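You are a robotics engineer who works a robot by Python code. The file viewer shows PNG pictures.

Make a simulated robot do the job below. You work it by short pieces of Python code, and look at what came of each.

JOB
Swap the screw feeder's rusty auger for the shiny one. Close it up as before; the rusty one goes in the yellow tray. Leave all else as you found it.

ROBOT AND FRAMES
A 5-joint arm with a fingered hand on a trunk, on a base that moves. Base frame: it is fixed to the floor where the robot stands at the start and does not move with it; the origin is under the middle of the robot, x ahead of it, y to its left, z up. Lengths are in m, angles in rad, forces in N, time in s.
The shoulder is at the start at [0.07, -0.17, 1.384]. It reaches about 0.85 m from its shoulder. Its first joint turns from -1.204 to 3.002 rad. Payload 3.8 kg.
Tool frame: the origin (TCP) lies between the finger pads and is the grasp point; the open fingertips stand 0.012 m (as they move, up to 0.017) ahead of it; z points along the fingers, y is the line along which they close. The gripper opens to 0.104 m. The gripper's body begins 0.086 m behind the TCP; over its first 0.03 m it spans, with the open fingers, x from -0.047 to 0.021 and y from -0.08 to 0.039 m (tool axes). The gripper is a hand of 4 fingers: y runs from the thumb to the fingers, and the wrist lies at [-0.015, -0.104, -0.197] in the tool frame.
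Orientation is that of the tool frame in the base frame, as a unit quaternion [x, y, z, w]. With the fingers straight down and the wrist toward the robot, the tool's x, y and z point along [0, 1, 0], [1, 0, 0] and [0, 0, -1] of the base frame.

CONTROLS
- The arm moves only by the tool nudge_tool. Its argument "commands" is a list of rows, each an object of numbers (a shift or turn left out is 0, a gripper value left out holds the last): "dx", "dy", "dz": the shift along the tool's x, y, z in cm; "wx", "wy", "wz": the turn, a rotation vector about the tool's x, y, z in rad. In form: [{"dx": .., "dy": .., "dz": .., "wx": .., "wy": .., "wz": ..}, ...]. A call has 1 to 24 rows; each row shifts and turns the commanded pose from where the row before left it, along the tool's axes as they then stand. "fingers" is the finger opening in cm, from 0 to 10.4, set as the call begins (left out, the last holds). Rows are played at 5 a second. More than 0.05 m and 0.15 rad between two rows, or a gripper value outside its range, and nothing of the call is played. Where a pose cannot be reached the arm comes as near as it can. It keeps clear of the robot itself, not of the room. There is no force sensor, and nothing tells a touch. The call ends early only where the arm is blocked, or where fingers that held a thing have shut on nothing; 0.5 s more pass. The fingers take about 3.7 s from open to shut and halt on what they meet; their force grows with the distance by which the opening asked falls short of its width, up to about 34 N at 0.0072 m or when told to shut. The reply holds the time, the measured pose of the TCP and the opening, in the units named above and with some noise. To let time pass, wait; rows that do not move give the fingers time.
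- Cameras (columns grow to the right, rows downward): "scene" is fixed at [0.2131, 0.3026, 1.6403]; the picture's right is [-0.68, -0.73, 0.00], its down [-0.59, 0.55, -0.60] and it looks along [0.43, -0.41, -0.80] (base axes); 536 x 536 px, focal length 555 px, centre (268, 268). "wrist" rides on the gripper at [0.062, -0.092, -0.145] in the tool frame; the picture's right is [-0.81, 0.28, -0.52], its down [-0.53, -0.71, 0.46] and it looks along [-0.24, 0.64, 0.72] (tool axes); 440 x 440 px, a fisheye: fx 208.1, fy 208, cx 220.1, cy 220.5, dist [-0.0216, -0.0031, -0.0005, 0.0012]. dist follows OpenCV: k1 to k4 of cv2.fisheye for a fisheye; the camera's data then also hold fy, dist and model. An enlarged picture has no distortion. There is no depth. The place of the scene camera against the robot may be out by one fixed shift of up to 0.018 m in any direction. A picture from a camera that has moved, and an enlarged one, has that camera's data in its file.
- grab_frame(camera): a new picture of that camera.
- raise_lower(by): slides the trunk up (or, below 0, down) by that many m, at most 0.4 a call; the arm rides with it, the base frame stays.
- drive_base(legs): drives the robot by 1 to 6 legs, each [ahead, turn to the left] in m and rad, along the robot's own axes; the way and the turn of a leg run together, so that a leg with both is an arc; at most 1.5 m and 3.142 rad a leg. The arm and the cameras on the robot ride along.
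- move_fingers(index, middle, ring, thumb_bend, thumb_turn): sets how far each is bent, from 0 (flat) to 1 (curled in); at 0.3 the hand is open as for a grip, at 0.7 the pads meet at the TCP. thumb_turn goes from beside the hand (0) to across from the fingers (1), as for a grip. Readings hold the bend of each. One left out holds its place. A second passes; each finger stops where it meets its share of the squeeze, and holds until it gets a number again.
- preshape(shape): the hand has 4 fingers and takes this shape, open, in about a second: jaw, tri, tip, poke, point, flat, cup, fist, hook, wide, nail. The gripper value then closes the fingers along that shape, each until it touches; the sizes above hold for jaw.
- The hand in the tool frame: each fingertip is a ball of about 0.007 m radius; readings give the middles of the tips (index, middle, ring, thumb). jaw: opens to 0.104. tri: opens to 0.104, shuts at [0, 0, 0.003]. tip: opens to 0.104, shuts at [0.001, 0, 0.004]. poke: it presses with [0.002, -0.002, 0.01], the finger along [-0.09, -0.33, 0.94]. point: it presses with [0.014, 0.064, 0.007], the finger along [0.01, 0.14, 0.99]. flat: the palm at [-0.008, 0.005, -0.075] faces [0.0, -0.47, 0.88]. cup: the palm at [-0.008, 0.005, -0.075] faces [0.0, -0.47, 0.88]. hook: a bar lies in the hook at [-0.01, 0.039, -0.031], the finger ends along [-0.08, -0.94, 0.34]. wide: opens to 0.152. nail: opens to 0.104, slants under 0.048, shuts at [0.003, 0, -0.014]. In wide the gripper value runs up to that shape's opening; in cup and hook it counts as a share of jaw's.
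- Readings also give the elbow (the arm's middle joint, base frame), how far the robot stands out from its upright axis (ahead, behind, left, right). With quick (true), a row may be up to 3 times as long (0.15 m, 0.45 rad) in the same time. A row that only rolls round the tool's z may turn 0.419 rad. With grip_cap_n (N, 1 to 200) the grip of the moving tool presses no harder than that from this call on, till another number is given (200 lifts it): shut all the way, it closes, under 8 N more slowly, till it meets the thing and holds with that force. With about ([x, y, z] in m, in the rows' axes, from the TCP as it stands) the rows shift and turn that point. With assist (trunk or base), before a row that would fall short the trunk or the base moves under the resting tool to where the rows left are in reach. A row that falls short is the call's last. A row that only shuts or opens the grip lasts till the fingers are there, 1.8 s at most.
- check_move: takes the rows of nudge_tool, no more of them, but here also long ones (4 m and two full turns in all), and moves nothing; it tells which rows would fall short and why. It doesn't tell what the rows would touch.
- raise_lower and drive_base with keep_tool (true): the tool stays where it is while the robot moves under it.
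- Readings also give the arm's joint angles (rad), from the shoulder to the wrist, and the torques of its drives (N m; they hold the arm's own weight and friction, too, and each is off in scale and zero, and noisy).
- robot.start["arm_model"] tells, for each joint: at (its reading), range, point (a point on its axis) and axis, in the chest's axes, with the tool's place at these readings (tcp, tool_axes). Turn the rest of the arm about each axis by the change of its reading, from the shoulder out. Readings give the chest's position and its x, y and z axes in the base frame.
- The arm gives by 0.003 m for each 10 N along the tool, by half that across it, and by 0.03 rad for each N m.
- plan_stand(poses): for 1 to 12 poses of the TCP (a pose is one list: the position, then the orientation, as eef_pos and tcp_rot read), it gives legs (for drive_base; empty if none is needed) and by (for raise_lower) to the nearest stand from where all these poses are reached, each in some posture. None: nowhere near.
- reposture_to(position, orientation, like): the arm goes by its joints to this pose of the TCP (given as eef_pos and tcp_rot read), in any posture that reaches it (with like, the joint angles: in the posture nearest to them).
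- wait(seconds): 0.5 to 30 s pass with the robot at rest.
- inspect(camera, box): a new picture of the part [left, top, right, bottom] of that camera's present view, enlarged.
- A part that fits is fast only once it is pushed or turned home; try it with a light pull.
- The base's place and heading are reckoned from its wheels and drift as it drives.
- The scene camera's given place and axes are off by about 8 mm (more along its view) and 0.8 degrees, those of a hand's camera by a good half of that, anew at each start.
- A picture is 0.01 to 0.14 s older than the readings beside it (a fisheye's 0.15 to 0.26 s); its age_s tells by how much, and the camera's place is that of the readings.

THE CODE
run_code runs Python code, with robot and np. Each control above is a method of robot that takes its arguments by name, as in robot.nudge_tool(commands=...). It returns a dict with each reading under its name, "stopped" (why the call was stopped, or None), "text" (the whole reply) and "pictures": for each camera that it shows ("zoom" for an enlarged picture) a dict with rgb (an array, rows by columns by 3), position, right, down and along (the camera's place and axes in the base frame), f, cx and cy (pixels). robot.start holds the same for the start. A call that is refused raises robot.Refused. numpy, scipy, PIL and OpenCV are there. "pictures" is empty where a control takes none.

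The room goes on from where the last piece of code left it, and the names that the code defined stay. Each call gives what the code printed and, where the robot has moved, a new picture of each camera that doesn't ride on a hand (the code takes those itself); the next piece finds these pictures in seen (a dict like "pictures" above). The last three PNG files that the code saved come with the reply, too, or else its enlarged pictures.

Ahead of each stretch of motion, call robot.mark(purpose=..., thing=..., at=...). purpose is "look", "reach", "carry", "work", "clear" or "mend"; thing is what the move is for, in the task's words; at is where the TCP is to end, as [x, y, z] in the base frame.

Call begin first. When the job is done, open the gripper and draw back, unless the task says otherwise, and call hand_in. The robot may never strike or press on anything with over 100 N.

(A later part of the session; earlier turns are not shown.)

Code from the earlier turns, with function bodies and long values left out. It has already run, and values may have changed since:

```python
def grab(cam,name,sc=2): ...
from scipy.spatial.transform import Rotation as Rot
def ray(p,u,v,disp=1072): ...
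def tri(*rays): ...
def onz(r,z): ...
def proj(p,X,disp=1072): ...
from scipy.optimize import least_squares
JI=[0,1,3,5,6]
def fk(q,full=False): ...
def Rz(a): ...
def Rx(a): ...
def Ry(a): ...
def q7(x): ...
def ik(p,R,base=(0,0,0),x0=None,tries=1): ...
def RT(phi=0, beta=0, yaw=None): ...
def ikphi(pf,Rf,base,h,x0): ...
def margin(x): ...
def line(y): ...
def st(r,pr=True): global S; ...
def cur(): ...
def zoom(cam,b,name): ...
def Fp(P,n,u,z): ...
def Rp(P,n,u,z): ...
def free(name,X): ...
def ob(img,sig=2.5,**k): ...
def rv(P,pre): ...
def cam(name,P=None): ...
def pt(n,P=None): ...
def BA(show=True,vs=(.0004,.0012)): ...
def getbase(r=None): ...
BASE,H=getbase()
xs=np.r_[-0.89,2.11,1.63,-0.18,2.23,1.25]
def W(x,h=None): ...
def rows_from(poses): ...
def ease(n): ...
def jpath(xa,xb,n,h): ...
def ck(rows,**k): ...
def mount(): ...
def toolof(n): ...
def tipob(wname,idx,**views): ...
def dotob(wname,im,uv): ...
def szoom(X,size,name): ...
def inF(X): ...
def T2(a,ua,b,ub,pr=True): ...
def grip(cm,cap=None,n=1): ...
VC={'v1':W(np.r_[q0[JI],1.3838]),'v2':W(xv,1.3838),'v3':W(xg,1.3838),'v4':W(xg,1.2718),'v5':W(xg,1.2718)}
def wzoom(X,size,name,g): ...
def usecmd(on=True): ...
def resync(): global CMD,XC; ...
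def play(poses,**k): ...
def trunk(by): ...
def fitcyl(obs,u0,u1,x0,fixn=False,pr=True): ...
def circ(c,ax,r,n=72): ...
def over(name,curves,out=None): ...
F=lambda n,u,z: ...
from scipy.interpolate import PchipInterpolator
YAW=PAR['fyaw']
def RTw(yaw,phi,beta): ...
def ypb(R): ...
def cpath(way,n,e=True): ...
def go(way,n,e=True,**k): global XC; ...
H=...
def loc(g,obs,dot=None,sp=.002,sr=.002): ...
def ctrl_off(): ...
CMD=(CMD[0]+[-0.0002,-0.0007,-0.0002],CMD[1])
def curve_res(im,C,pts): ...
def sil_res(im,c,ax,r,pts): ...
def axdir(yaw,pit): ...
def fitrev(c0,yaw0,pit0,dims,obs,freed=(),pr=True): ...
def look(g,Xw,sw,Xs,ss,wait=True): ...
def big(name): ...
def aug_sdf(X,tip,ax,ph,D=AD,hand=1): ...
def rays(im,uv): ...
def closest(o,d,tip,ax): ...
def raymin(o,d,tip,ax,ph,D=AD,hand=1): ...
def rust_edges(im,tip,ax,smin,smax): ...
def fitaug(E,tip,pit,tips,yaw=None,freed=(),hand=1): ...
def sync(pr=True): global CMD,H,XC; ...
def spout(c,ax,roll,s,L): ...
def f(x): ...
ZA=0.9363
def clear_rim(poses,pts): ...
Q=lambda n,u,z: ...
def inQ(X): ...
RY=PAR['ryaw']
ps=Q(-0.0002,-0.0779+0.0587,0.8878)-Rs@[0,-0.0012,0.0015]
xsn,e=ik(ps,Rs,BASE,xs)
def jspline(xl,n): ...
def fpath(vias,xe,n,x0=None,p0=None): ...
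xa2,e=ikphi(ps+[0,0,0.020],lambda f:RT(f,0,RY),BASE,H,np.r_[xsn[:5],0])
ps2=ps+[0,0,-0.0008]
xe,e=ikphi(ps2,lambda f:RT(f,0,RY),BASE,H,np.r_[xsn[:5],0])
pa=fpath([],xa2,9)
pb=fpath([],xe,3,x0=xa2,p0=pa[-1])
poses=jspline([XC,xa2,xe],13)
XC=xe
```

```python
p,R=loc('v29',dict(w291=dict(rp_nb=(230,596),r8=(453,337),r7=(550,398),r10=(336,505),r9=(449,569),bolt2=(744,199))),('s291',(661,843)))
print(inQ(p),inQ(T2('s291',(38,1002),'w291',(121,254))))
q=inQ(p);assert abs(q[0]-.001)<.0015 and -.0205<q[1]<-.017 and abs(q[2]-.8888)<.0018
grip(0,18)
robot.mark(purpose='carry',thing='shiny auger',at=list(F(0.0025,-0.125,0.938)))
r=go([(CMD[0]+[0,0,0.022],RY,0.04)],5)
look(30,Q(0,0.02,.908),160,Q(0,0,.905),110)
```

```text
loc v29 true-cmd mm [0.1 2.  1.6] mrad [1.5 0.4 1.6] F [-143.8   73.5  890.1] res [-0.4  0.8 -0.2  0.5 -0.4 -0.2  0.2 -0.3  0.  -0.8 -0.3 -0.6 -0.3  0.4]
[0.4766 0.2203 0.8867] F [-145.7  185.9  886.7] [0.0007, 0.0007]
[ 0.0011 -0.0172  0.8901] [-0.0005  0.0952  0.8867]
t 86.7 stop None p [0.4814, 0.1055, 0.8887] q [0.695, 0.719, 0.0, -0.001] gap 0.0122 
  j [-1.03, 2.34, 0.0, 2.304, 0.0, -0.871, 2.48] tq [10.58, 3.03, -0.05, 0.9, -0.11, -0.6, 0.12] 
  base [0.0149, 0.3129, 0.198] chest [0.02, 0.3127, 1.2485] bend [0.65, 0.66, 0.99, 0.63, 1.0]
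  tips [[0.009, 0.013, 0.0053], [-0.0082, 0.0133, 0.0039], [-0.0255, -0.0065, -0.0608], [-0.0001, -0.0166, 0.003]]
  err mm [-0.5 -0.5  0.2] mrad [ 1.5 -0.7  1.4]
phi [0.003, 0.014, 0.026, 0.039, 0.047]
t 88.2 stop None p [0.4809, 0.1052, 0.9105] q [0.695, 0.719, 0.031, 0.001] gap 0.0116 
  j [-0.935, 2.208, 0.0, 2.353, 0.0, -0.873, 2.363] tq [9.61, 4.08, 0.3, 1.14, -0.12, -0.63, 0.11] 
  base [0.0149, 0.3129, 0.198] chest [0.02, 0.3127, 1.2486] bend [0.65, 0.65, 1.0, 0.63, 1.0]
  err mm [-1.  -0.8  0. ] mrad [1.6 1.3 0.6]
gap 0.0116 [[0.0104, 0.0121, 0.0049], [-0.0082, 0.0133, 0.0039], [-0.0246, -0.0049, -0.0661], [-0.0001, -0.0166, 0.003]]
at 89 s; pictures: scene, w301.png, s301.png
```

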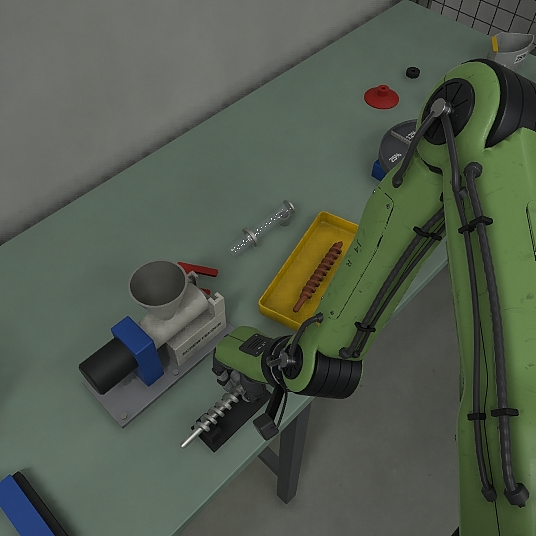

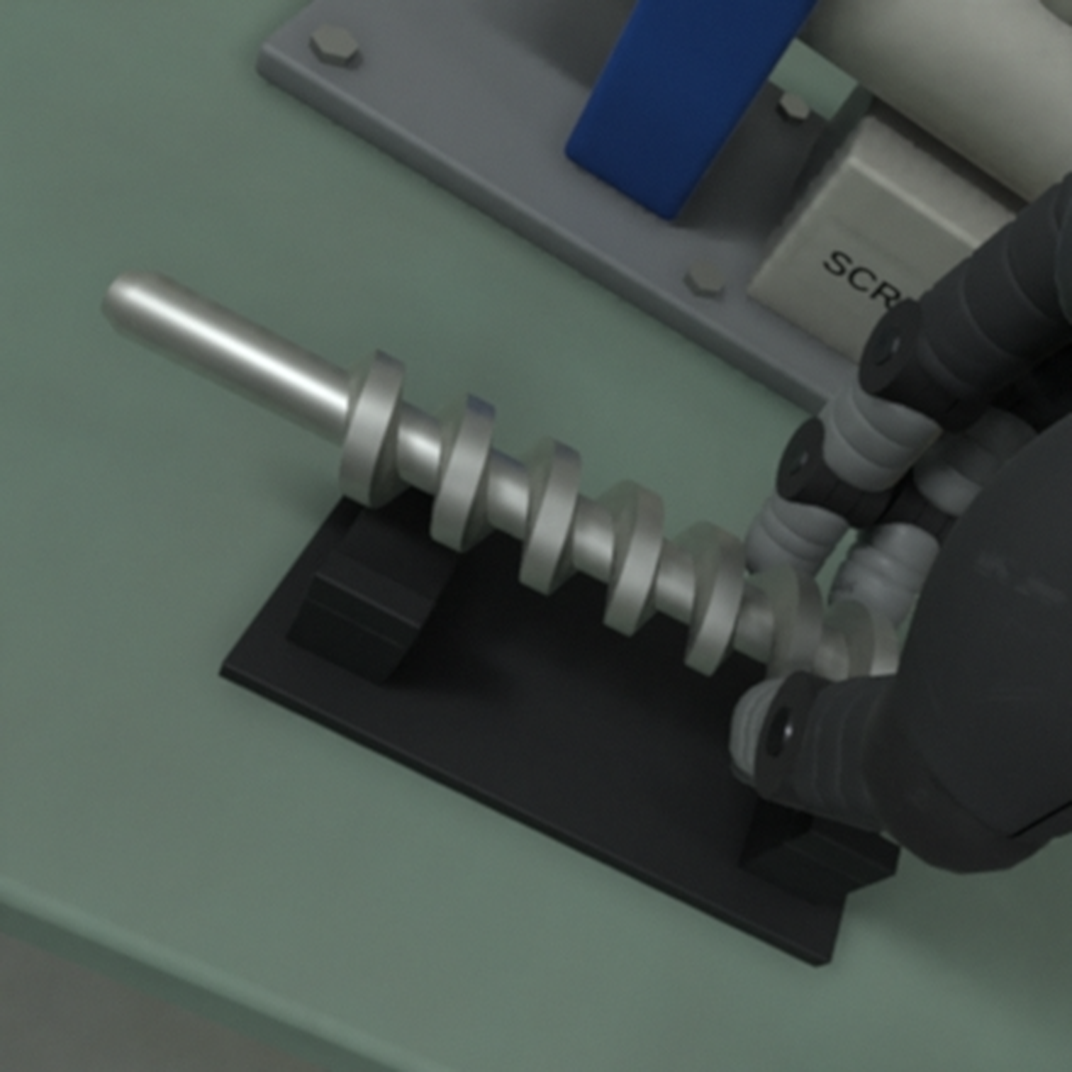

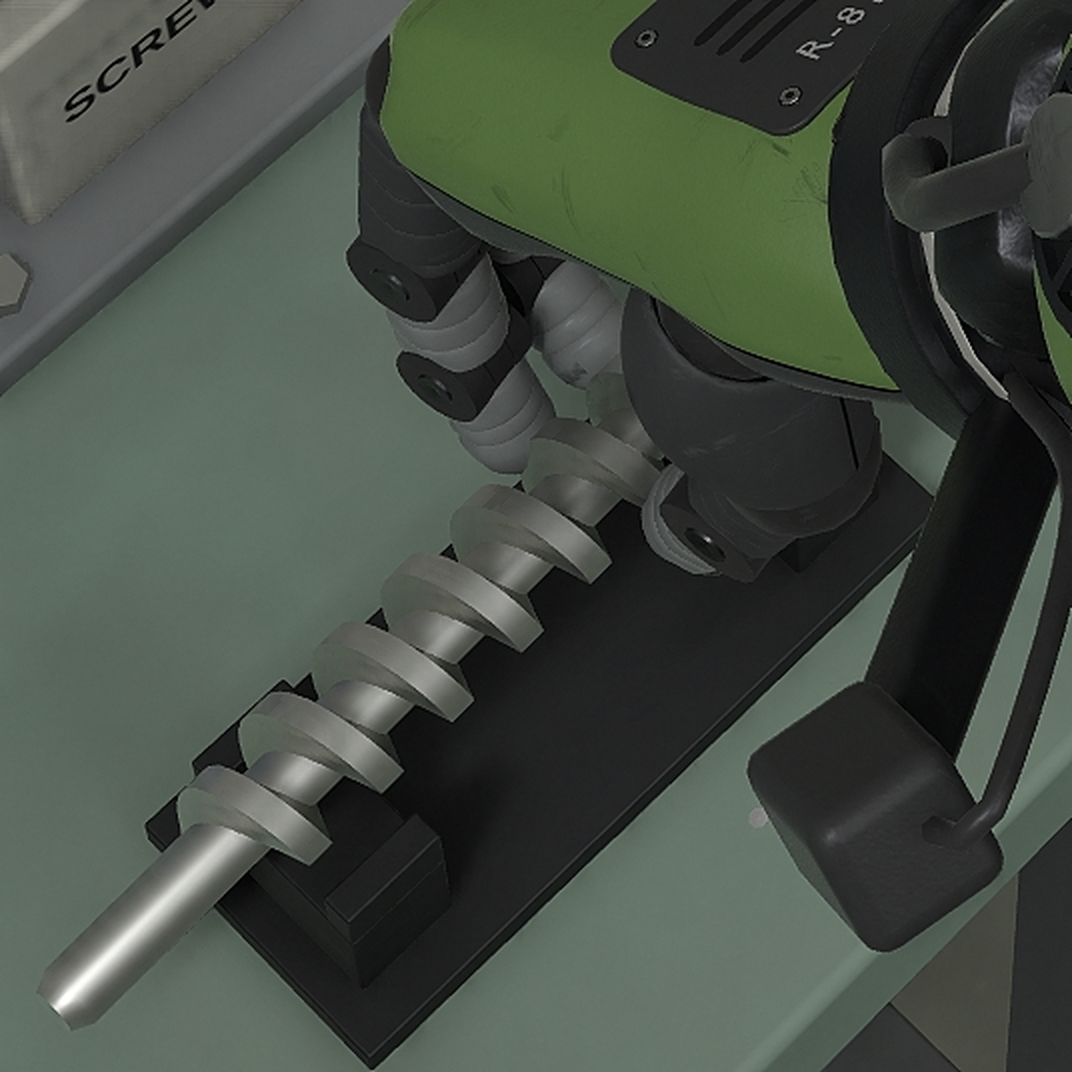

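```python
p,R=loc('v30',dict(w301=dict(rp_nb=(224,662),r10=(315,574),r9=(416,630),bolt2=(704,277),bolt1=(334,43))),('s301',(757,818)))
tl=T2('s301',(52,1008),'w301',(110,294));q=R.T@(tl-p);print(q)
g0=np.array([0,-0.0022,0.0028]);a=(q-g0)/np.linalg.norm(q-g0);print(a);SH_T=(q,a)
def boxd(X,lo,hi): 
    f=inF(X);return np.linalg.norm(np.maximum(0,np.maximum(np.array(lo)-f,f-np.array(hi))))
pe=F(0.002,-0.128,0.9385)
for way in ([(np.array([0.525,0.0,0.92]),0.1,0.1),(np.array([0.585,-0.085,0.932]),0.12,0.08),(pe,YAW-0.03,0.05)],[(np.array([0.54,0.01,0.916]),0.15,0.1),(np.array([0.605,-0.075,0.93]),0.2,0.08),(pe,YAW-0.03,0.05)]):
    try:
        poses,x=cpath(way,16)
        print(min(boxd(p+R@q,(-.036,0,.85),(.036,.1,.96)) for p,R in poses),clear_rim(poses,[(t,.009) for t in S['fingertips']]+[(q-s*a,.011) for s in np.arange(0,.175,.01)]),ck(rows_from(poses)))
    except AssertionError as e: print(e)
```

```text
loc v30 true-cmd mm [0.2 1.2 1.9] mrad [1.5 0.6 1.7] F [-143.6   72.8  912.4] res [-0.9  0.6 -0.  -0.1  0.9 -1.1 -0.7 -0.1 -0.3  0.2 -0.3  0.3]
[0.4719 0.2198 0.9092] F [-150.5  185.5  909.2] [0.0007, 0.0007]
[ 0.1126 -0.0065  0.0076]
[ 0.9983 -0.0383  0.0429]
(np.float64(0.1890625), np.float64(0.008639257903013842), array([-0.7093,  1.6045,  2.2598, -0.7359,  1.7364,  0.2156]))
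(np.float64(0.1890625), np.float64(0.0018382442325131211), array([-0.7041,  1.6147,  2.2392, -0.6893,  1.7315,  0.2189]))
at 89 s; pictures: none, as the robot has not moved
```

```python
xe,e=ik(pe,RT(0.08,0.05,YAW-0.036),BASE,xs);print(xe)
for via,yw,ph,be in [((0.57,-0.06),0.1,0.1,0.08),((0.56,-0.04),0.1,0.16,0.15),((0.58,-0.06),0.2,0.15,0.12)]:
    xv_,e=ik((*via,0.93),RT(ph,be,yw),BASE,xs)
    poses=jspline([XC,xv_,xe],16)
    print(xv_,np.array([p[2] for p,R in poses]).round(3),np.array([(p+R@q)[2] for p,R in poses]).round(3),min(boxd(p+R@q,(-.036,0,.8),(.036,.1,.96)) for p,R in poses))
    print(np.array([ypb(R) for p,R in poses]).T.round(2))
```

```text
[-0.8978  2.0346  1.5029 -0.041   2.2223  1.2601]
[-0.8224  1.7983  1.6975 -0.1318  1.921   1.2933] [0.91  0.908 0.905 0.9   0.896 0.891 0.887 0.884 0.882 0.882 0.883 0.886 0.893 0.902 0.912 0.92  0.926] [0.907 0.905 0.902 0.899 0.896 0.892 0.889 0.887 0.886 0.885 0.885 0.886 0.892 0.901 0.91  0.918 0.924] 0.01435289895728257
[[ 0.03  0.04  0.06  0.07  0.09  0.1   0.12  0.12  0.12  0.12  0.11  0.09  0.07  0.05  0.03  0.01 -0.01]
 [ 0.05  0.05  0.05  0.05  0.06  0.07  0.07  0.08  0.09  0.09  0.1   0.1   0.1   0.09  0.08  0.08  0.08]
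 [ 0.04  0.04  0.05  0.06  0.07  0.08  0.09  0.1   0.1   0.1   0.09  0.07  0.07  0.06  0.06  0.05  0.05]]
[-0.7491  1.6721  1.754  -0.1369  1.8329  1.2937] [0.91  0.91  0.908 0.905 0.902 0.898 0.894 0.89  0.887 0.885 0.884 0.888 0.894 0.904 0.913 0.921 0.926] [0.907 0.907 0.907 0.907 0.906 0.905 0.903 0.9   0.897 0.894 0.892 0.893 0.898 0.906 0.913 0.919 0.924] 0.015052754636470593
[[ 0.03  0.04  0.05  0.07  0.08  0.1   0.11  0.12  0.12  0.11  0.1   0.08  0.06  0.04  0.02  0.   -0.01]
 [ 0.05  0.05  0.06  0.07  0.09  0.11  0.12  0.14  0.15  0.16  0.16  0.15  0.13  0.11  0.1   0.09  0.08]
 [ 0.04  0.05  0.07  0.09  0.11  0.13  0.15  0.17  0.17  0.16  0.15  0.13  0.11  0.09  0.07  0.06  0.05]]
[-0.754   1.7514  1.6293  0.038   1.8258  1.2751] [0.91  0.909 0.906 0.904 0.902 0.901 0.899 0.899 0.899 0.9   0.901 0.903 0.907 0.912 0.918 0.923 0.926] [0.907 0.907 0.906 0.907 0.907 0.908 0.909 0.909 0.91  0.909 0.909 0.908 0.909 0.913 0.918 0.922 0.924] 0.015052754636470819
[[ 0.03  0.05  0.08  0.12  0.15  0.19  0.22  0.24  0.24  0.24  0.22  0.2   0.16  0.11  0.06  0.02 -0.01]
 [ 0.05  0.05  0.05  0.05  0.07  0.08  0.1   0.12  0.13  0.14  0.14  0.15  0.14  0.12  0.09  0.08  0.08]
 [ 0.04  0.05  0.07  0.09  0.12  0.14  0.16  0.17  0.17  0.16  0.15  0.12  0.1   0.08  0.07  0.06  0.05]]
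at 89 s; pictures: none, as the robot has not moved
```

```python
trunk(0.009);sync()
xe,e=ikphi(pe,lambda f:RT(f,0.05,YAW-0.036),BASE,H,np.r_[xe[:5],0.1]);print(xe,e);xe[5]=H
poses=jspline([XC,xv_,xe],17)
cl=clear_rim(jspline([XC,xv_,xe],60),[(t,.009) for t in S['fingertips']]+[(q-s*a,.011) for s in np.arange(0,.175,.01)]);print(cl);assert cl>.006
r=play(poses);XC=xe
look(31,F(0,-0.045,.93),160,F(0,-0.065,.94),130)
```

```text
t 89.4 stop None p [0.4817, 0.1056, 0.9205] q [0.695, 0.718, 0.031, 0.001] gap 0.0116 
  j [-0.937, 2.211, 0.0, 2.353, 0.0, -0.876, 2.367] tq [8.83, 5.06, 0.09, 1.03, -0.1, -0.72, 0.22] 
  base [0.0149, 0.3129, 0.198] chest [0.0193, 0.3128, 1.2579] bend [0.65, 0.66, 1.0, 0.63, 1.0]
  H 1.2569 [-0.709, 0.231] err mm [-0.2 -0.4  1. ] mrad [ 1.7  1.3 -0.8]
sync dp [ 0.2  0.4 -0.1] dr [-0.1  0.  -0. ] H model 1.2566 H 1.2569 chest 1.2579 [-0.709, 0.231] res 0.0005
[-0.8759  2.0136  1.5201 -0.0608  2.1984  0.1011] 4.872136922530751e-16
0.00718595779152114
t 93.3 stop None p [0.6346, -0.0898, 0.9383] q [0.707, 0.705, 0.052, 0.017] gap 0.0115 
  j [-0.878, 2.019, 0.0, 1.52, 0.0, -0.063, 2.203] tq [10.82, 8.0, 0.17, -2.42, -0.13, -0.62, 0.17] 
  base [0.0149, 0.3129, 0.198] chest [0.0194, 0.3132, 1.2569] bend [0.65, 0.66, 1.0, 0.63, 1.0]
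  err mm [ 0.8 -0.8 -0.2] mrad [-0.2  3.6  0.5]
gap 0.0115 [[0.0104, 0.0121, 0.0049], [-0.0082, 0.0133, 0.0039], [-0.0246, -0.0049, -0.0661], [0.0014, -0.0169, 0.0032]]
at 94 s; pictures: scene, w311.png, s311.png
```

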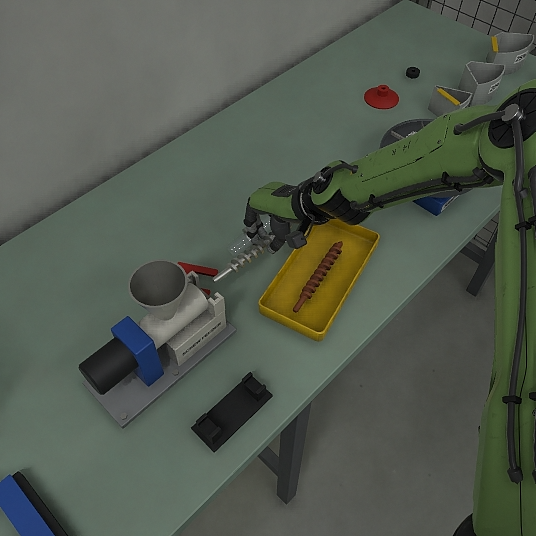

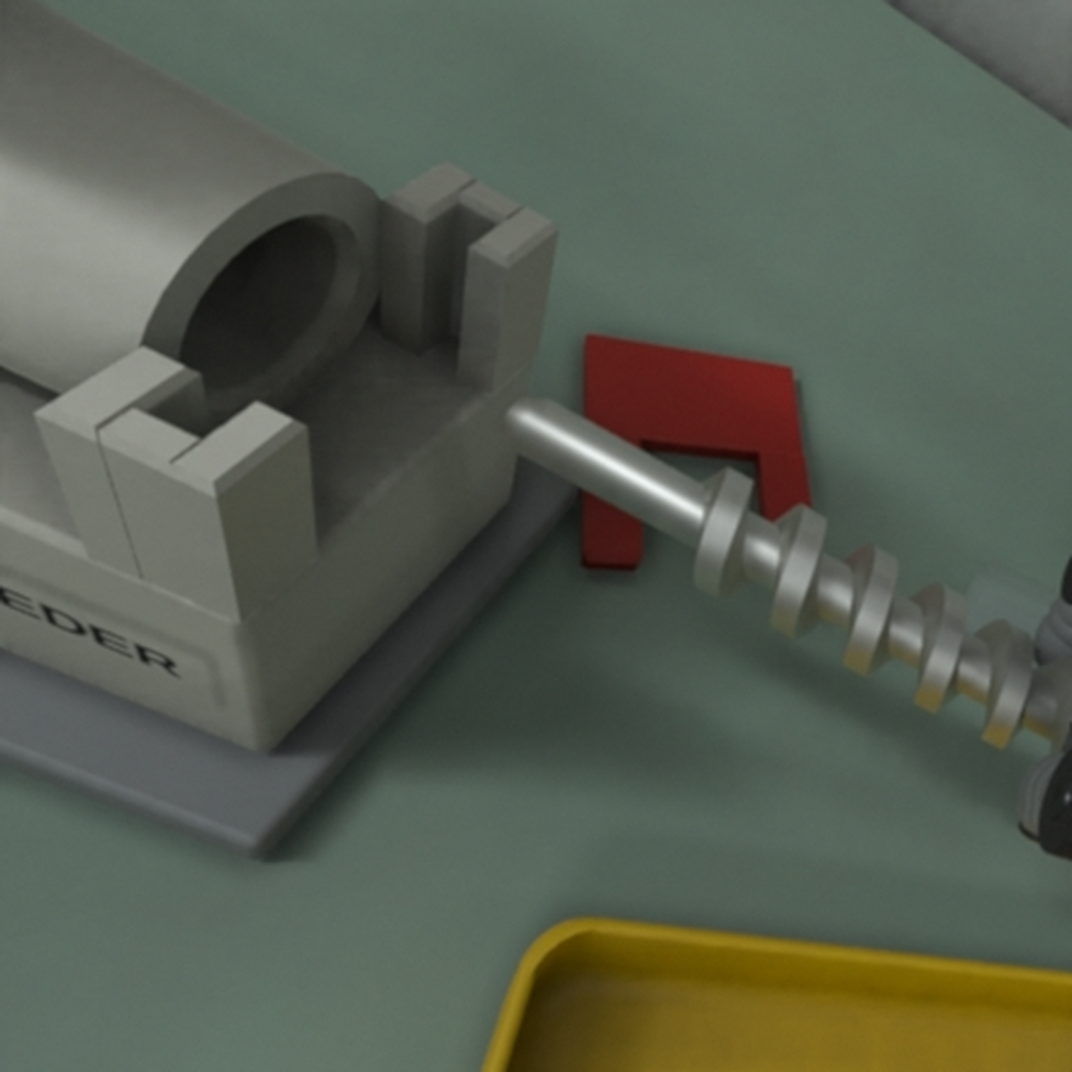

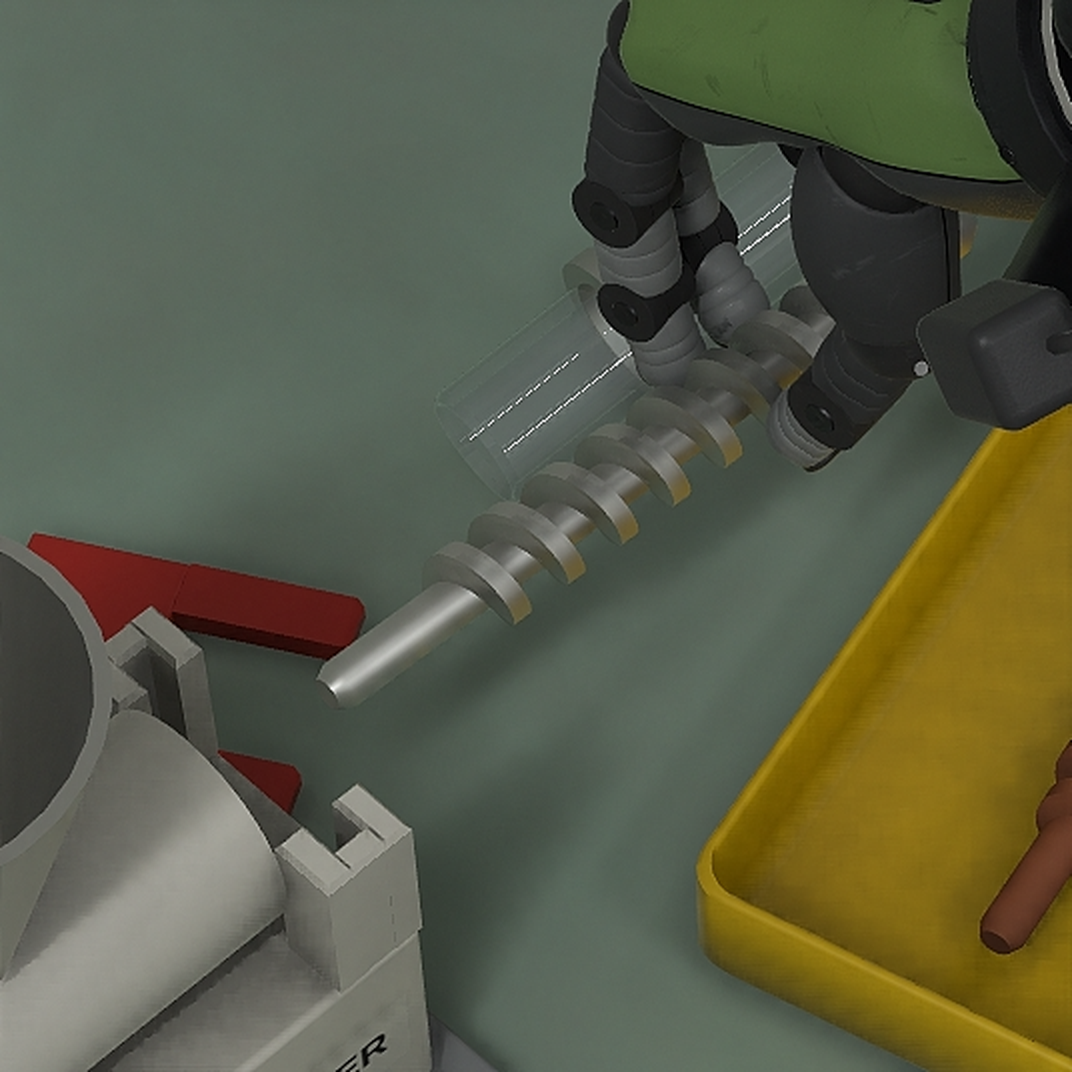

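```python
p,R=loc('v31',dict(w311=dict(o_nof=(217,495),o_nob=(35,413),o_nif=(307,426),o_nib=(143,345),o_fob=(449,162),o_fof=(558,229),o_fif=(506,266),pl_nf=(260,846),o_nof0=(240,621))),('s311',(921,368)))
tl=T2('s311',(327,694),'w311',(514,416));q=R.T@(tl-p);a=(q-g0)/np.linalg.norm(q-g0);print(q,a)
assert np.abs(q-SH_T[0]).max()<0.003
q=(q+SH_T[0])/2;a=(q-g0)/np.linalg.norm(q-g0)
def axpath(way,n,gp,ga,e=True):
    """way: (point on held axis at the grip, axis yaw, axis pitch); roll about the held axis is free"""
    p0=CMD[0]+CMD[1]@gp;a0=CMD[1]@ga
    A=np.array([np.r_[p0,np.arctan2(-a0[0],a0[1]),np.arcsin(a0[2])]]+[np.r_[p,y,b] for p,y,b in way])
    d=np.r_[0,np.cumsum(np.linalg.norm(np.diff(A,axis=0)*[1,1,1,.1,.1],axis=1))];f=PchipInterpolator(d/d[-1],A)
    x=XC[:5].copy();poses=[CMD]
    for s in (ease(n) if e else np.linspace(0,1,n+1))[1:]:
        w=f(min(s,1));ax=axdir(w[3],w[4])
        def g(x):
            p,R=W(np.r_[x,H]);return np.r_[p+R@gp-w[:3],0.3*(R@ga-ax)]
        so=least_squares(g,x,method='lm');x=so.x;assert np.abs(so.fun).max()<1e-4 and margin(x)>0.02,(s,so.fun,x)
        poses.append(W(np.r_[x,H]))
    print('phi',np.array([ypb(R)[1] for p,R in poses]).round(2),'margin',margin(x).round(2))
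    return poses,np.r_[x,H]
way=[(F(0,-0.10,ZA),YAW,0.01),(F(0,-0.055,ZA-0.0035),YAW,0.035),(F(0,-0.0175,0.9262),YAW,0.125)]
poses,x=axpath(way,15,g0,a)
print([(inF(p+R@q)*1e3).round(1) for p,R in poses],inF(poses[-1][0]))
```

```text
loc v31 true-cmd mm [0.3 1.  0.1] mrad [1.3 0.1 0.3] F [   2.3 -127.   938.6] res [-0.5  0.1  0.8 -0.1 -0.4 -0.6  1.   0.5 -1.6 -0.1  0.3 -1.   0.7  0.2 -1.5 -0.6  0.4  1.1 -0.2  0. ]
[0.6317 0.0251 0.9362] F [  3.4 -13.8 936.2] [0.0003, 0.0003]
[ 0.1128 -0.0032  0.0079] [ 0.9989 -0.0086  0.0453]
Traceback (most recent call last):
  File "code81", line 3, in <module>
    assert np.abs(q-SH_T[0]).max()<0.003
           ^^^^^^^^^^^^^^^^^^^^^^^^^^^^^
AssertionError
at 94 s; pictures: none, as the robot has not moved
```

```python
def axpath(way,n,gp,ga,e=True):
    """way: (point on held axis at the grip, axis yaw, axis pitch); roll about the held axis is free"""
    p0=CMD[0]+CMD[1]@gp;a0=CMD[1]@ga
    A=np.array([np.r_[p0,np.arctan2(-a0[0],a0[1]),np.arcsin(a0[2])]]+[np.r_[p,y,b] for p,y,b in way])
    d=np.r_[0,np.cumsum(np.linalg.norm(np.diff(A,axis=0)*[1,1,1,.1,.1],axis=1))];f=PchipInterpolator(d/d[-1],A)
    x=XC[:5].copy();poses=[CMD]
    for s in (ease(n) if e else np.linspace(0,1,n+1))[1:]:
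        w=f(min(s,1));ax=axdir(w[3],w[4])
        def g(x):
            p,R=W(np.r_[x,H]);return np.r_[p+R@gp-w[:3],0.3*(R@ga-ax)]
        so=least_squares(g,x,method='lm');x=so.x;assert np.abs(so.fun).max()<1e-4 and margin(x)>0.02,(s,so.fun,x)
        poses.append(W(np.r_[x,H]))
    print('phi',np.array([ypb(R)[1] for p,R in poses]).round(2),'margin',margin(x).round(2))
    return poses,np.r_[x,H]
way=[(F(0,-0.10,ZA),YAW,0.01),(F(0,-0.055,ZA-0.0035),YAW,0.035),(F(0,-0.0175,0.9262),YAW,0.125)]
poses,x=axpath(way,15,g0,a)
print([(inF(p+R@q)*1e3).round(1) for p,R in poses],inF(poses[-1][0]))
robot.mark(purpose='work',thing='shiny auger',at=list(poses[-1][0]))
r=play(poses);XC=x
look(32,F(0,-0.015,.93),110,F(0,-0.03,.94),100)
```

```text
phi [ 0.1   0.1   0.1   0.09  0.09  0.09  0.08  0.07  0.06  0.04  0.02 -0.01 -0.05 -0.09 -0.14 -0.18] margin 0.13
[array([  3.1, -14.9, 935.9]), array([  2.6, -11.3, 936.2]), array([  1.8,  -6.1, 936.5]), array([  0.9,   0.5, 936.9]), array([  0.1,   8.3, 937.3]), array([ -0. ,  17. , 937.5]), array([ -0. ,  26.4, 937.5]), array([ -0. ,  36.2, 937.3]), array([ -0.,  46., 937.]), array([ -0. ,  55.7, 936.8]), array([  0. ,  64.8, 936.9]), array([ -0. ,  73.1, 937.5]), array([  0. ,  80.5, 938.3]), array([ -0. ,  86.6, 939.1]), array([  0. ,  91.4, 939.8]), array([  0. ,  94.6, 940.3])] [ 0.0027 -0.0179  0.9285]
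t 97.1 stop None p [0.6304, 0.0205, 0.9286] q [0.69, 0.713, -0.007, -0.124] gap 0.0112 
  j [-1.021, 2.354, 0.0, 1.499, 0.0, 0.162, 2.595] tq [12.97, 5.26, 0.36, -3.11, -0.06, -0.21, 0.19] 
  base [0.0149, 0.3129, 0.198] chest [0.0195, 0.3135, 1.257] bend [0.64, 0.66, 1.0, 0.63, 1.0]
  err mm [-0.7 -0.5  0.1] mrad [-0.1  2.5  4.2]
gap 0.0112 [[0.0096, 0.0127, 0.0048], [-0.009, 0.0136, 0.0037], [-0.0246, -0.0049, -0.0661], [0.0014, -0.0169, 0.0032]]
at 98 s; pictures: scene, w321.png, s321.png
```

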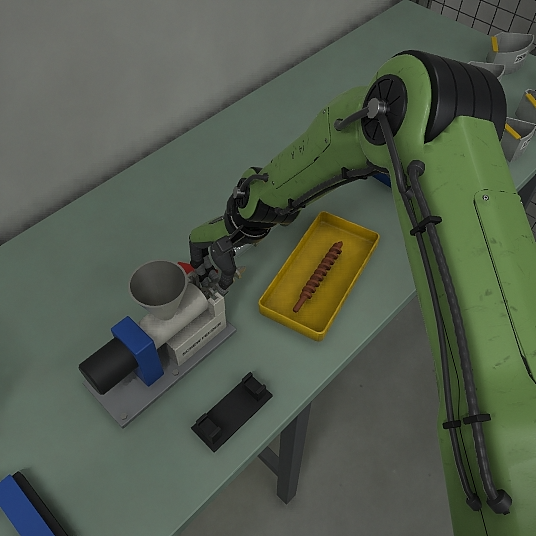

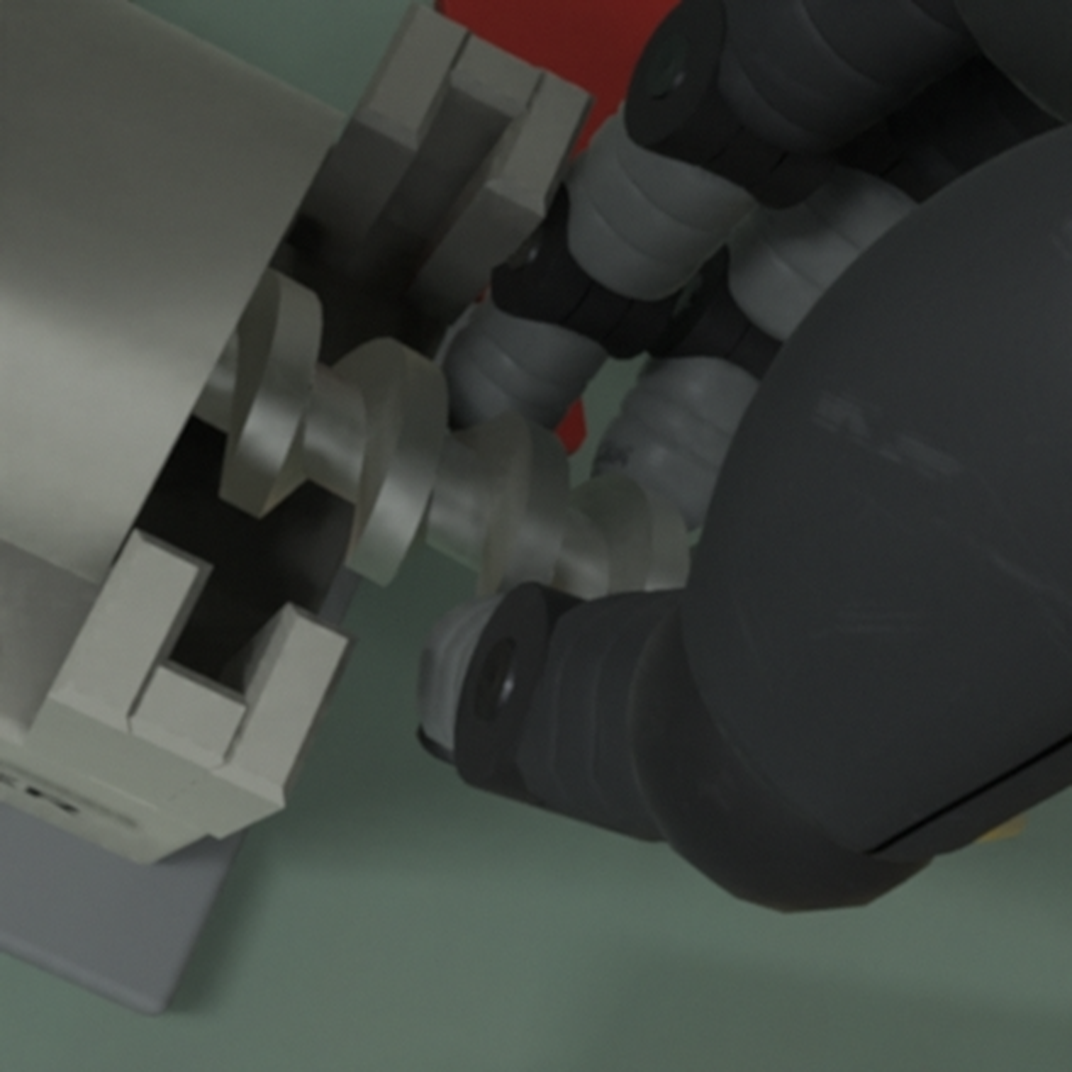

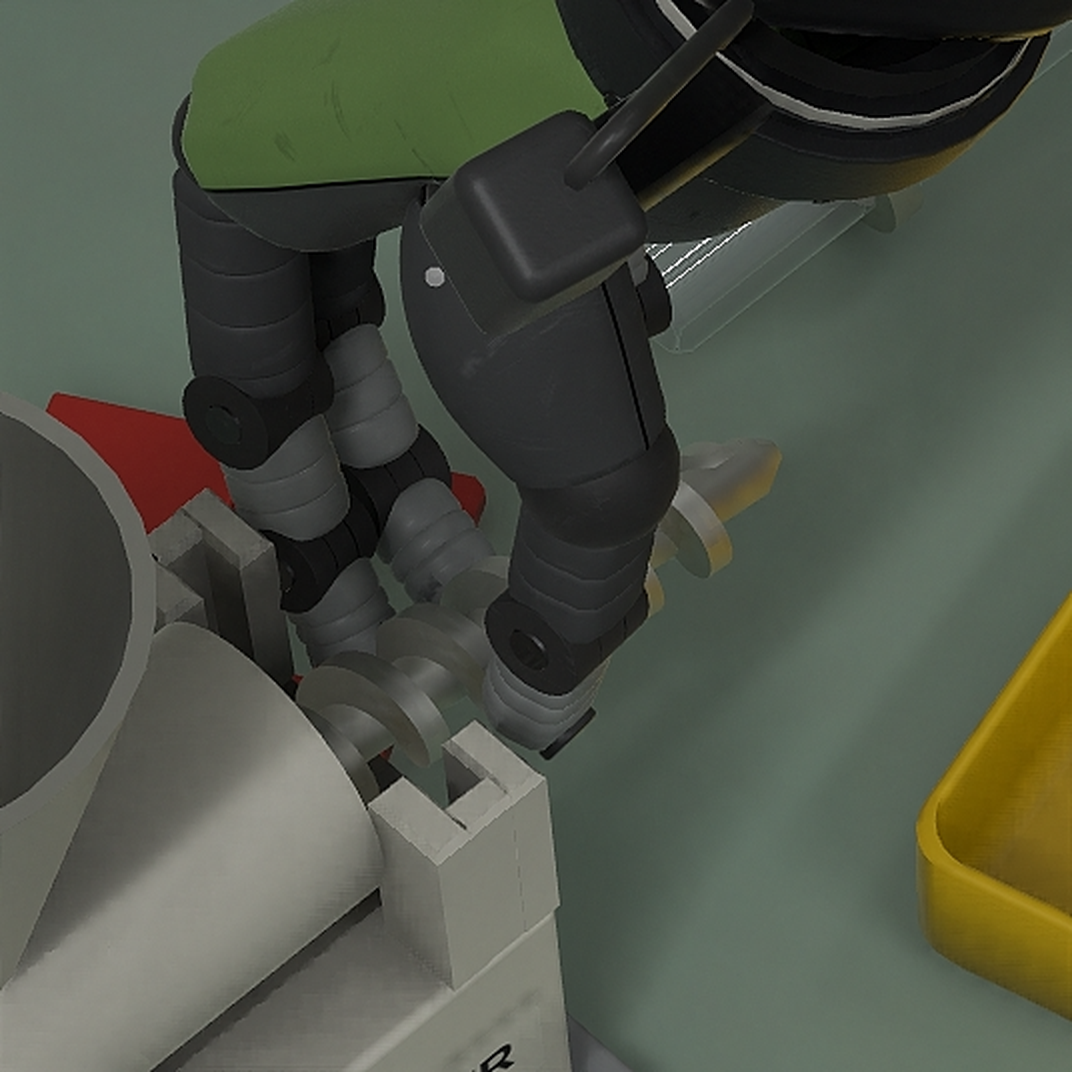

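```python
grip(2.9)
look(33,F(0,-0.015,.93),110,F(0,-0.03,.94),100)
```

```text
t 99.0 stop None p [0.6302, 0.0201, 0.9287] q [0.691, 0.713, -0.006, -0.123] gap 0.0278 
  j [-1.021, 2.353, 0.0, 1.499, 0.0, 0.162, 2.594] tq [12.52, 5.19, 0.15, -2.84, -0.14, -0.35, 0.09] 
  base [0.0149, 0.3129, 0.198] chest [0.019, 0.3134, 1.257] bend [0.58, 0.59, 0.95, 0.59, 1.0]
  tips [[0.0094, 0.0222, 0.0038], [-0.0081, 0.022, 0.0045], [-0.0243, -0.0058, -0.056], [0.0, -0.0228, 0.0024]]
  err mm [-0.9 -0.9  0.2] mrad [-0.3 -0.3  2.6]
gap 0.0278 [[0.0094, 0.0222, 0.0038], [-0.0081, 0.022, 0.0045], [-0.0243, -0.0058, -0.056], [0.0, -0.0228, 0.0024]]
at 100 s; pictures: scene, w331.png, s331.png
```

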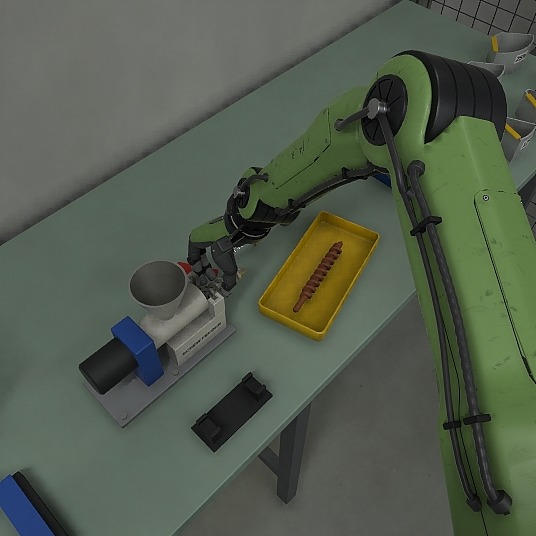

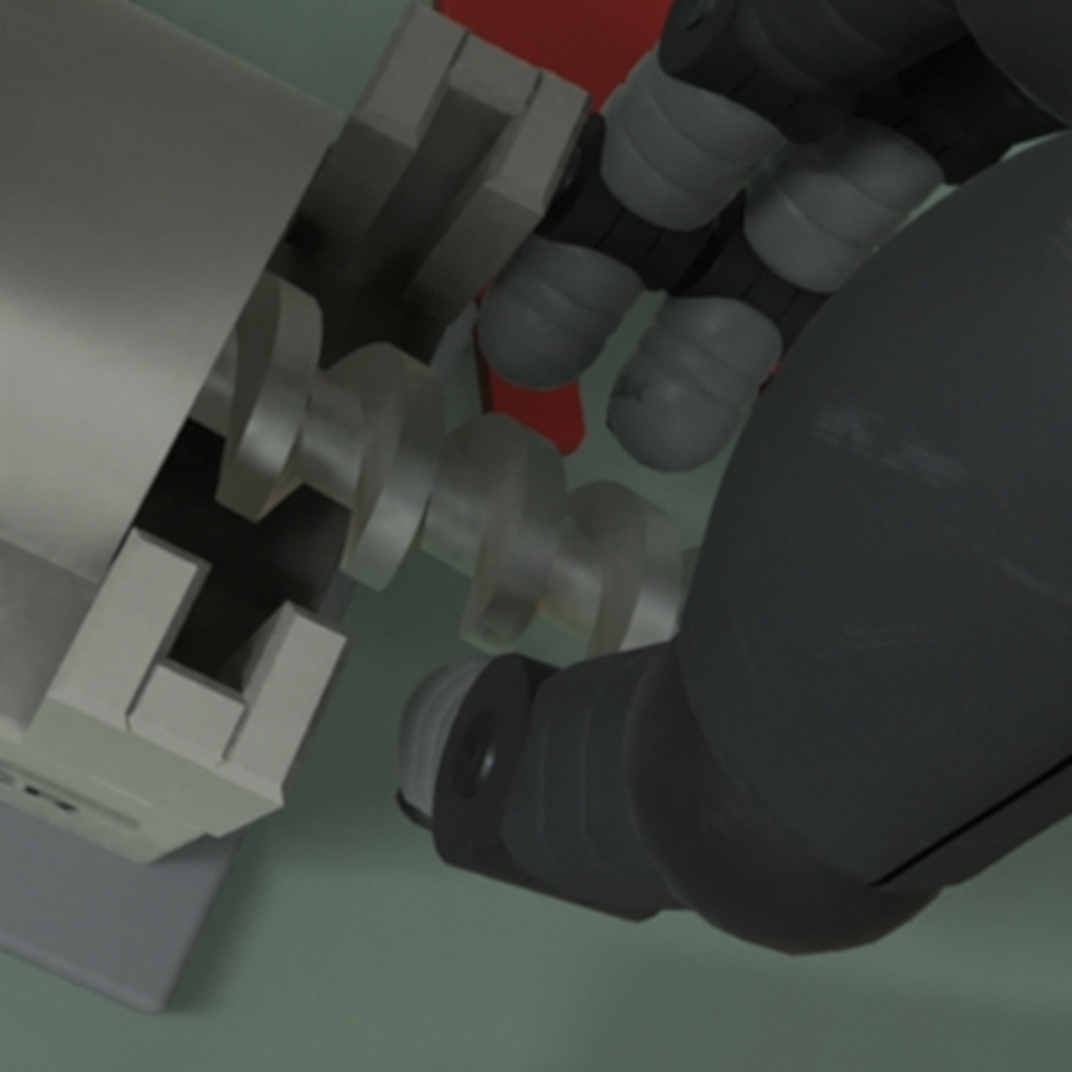

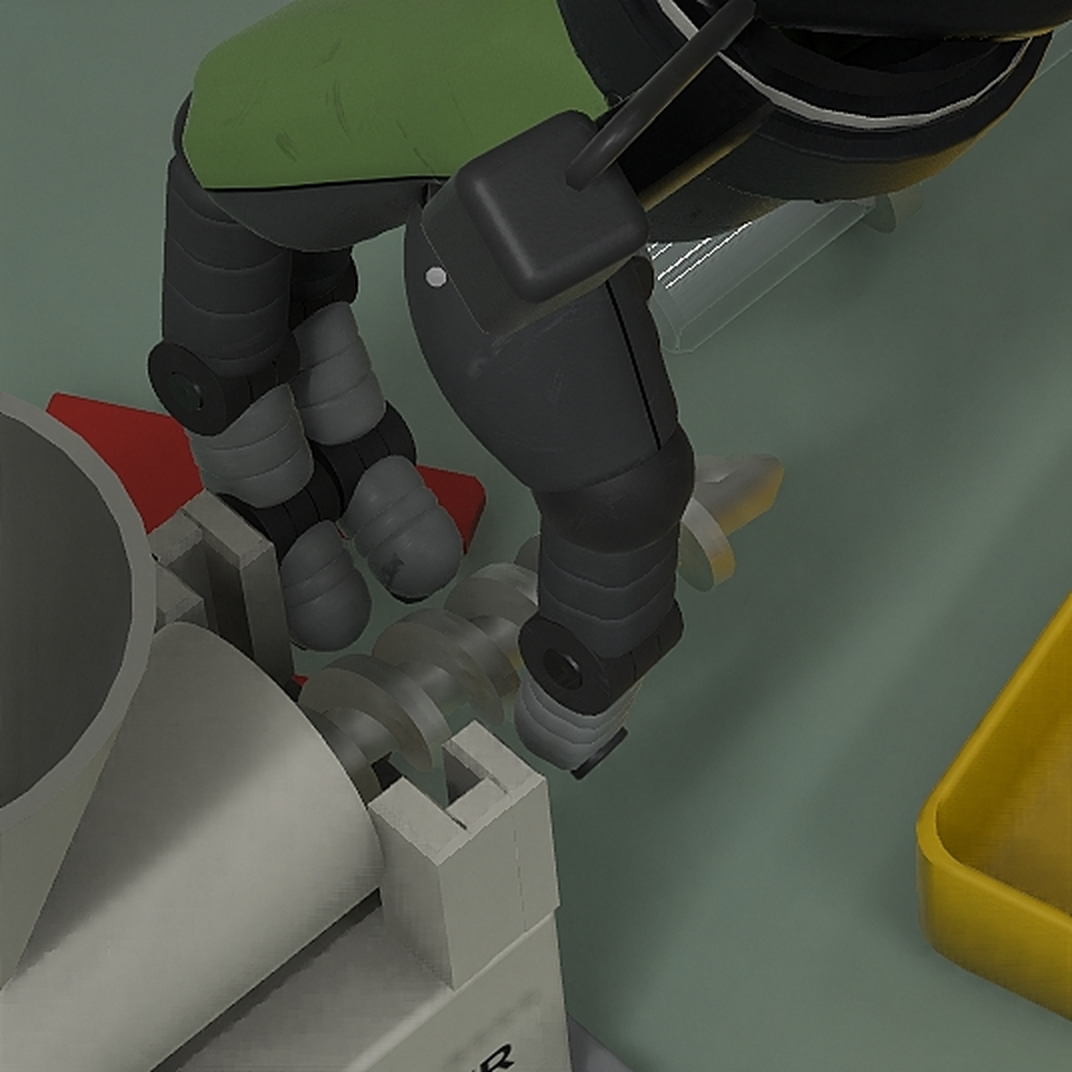

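```python
o,d_=ray(cam('s331'),776,465)
for z in (.911,.9135,.916): print(inF(onz((o,d_),z)))
tp_=onz((o,d_),.9137);lip=F(0,.021,.9305);axs=(lip-tp_)/np.linalg.norm(lip-tp_);yw=np.arctan2(-axs[0],axs[1]);pi_=np.arcsin(axs[2]);print(yw-YAW,pi_)
g1=np.array([0,-0.0012,0.002]);ex=np.array([1.,0,0])
poses,x=axpath([(tp_+0.029*axs,yw,pi_-0.01)],5,g1,ex)
robot.mark(purpose='reach',thing='shiny auger',at=list(poses[-1][0]))
r=play(poses);XC=x
grip(0,20)
g2=np.array([0,-0.0022,0.002]);a2=np.array([1,-0.01,0.065]);a2/=np.linalg.norm(a2)
robot.mark(purpose='work',thing='shiny auger',at=list(F(0.002,-0.021,ZA+.002)))
poses,x=axpath([(F(0,-0.0475,ZA),YAW,0.0)],6,g2,a2)
r=play(poses);XC=x
look(34,F(0,-0.015,.93),110,F(0,-0.03,.94),100)
```

```text
[ 0.0004 -0.0784  0.911 ]
[-0.001  -0.0771  0.9135]
[-0.0024 -0.0759  0.916 ]
-0.011263855289034577 0.16968209567903303
phi [-0.18 -0.18 -0.19 -0.21 -0.23 -0.25] margin 0.07
t 101.0 stop None p [0.6305, -0.0097, 0.9209] q [0.686, 0.712, -0.033, -0.144] gap 0.0278 
  j [-1.079, 2.34, 0.0, 1.36, 0.0, 0.316, 2.574] tq [12.76, 4.85, 0.32, -3.54, -0.12, -0.31, 0.14] 
  base [0.0149, 0.3129, 0.198] chest [0.0189, 0.3135, 1.257] bend [0.58, 0.59, 0.95, 0.59, 1.0]
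  err mm [0.3 0.1 0.7] mrad [ 0.9  0.1 -2. ]
t 102.3 stop None p [0.6306, -0.01, 0.9209] q [0.686, 0.712, -0.032, -0.145] gap 0.0141 
  j [-1.079, 2.339, 0.0, 1.358, 0.0, 0.318, 2.574] tq [13.0, 4.54, 0.35, -3.71, -0.11, -0.25, 0.15] 
  base [0.0149, 0.3129, 0.198] chest [0.0191, 0.3134, 1.2569] bend [0.64, 0.65, 0.99, 0.64, 1.0]
  tips [[0.0094, 0.014, 0.004], [-0.0095, 0.0142, 0.0039], [-0.024, -0.0072, -0.0606], [-0.0006, -0.0149, 0.003]]
  err mm [ 0.4 -0.2  0.7] mrad [ 3.7  0.2 -2.3]
phi [-0.25 -0.18 -0.11 -0.04  0.01  0.04  0.06] margin 0.24
t 103.9 stop None p [0.6314, -0.009, 0.9377] q [0.697, 0.715, 0.045, -0.002] gap 0.014 
  j [-0.909, 2.185, 0.0, 1.686, 0.0, -0.19, 2.361] tq [11.8, 6.09, 0.07, -2.26, -0.14, -0.48, 0.16] 
  base [0.0149, 0.3129, 0.198] chest [0.0193, 0.3134, 1.2569] bend [0.64, 0.65, 1.0, 0.64, 1.0]
  err mm [-0.  -0.3 -0.7] mrad [ 0.3 -0.8  3.3]
gap 0.014 [[0.0094, 0.014, 0.004], [-0.0085, 0.014, 0.0032], [-0.0244, -0.0038, -0.0658], [-0.0006, -0.0149, 0.003]]
at 104 s; pictures: scene, w341.png, s341.png
```

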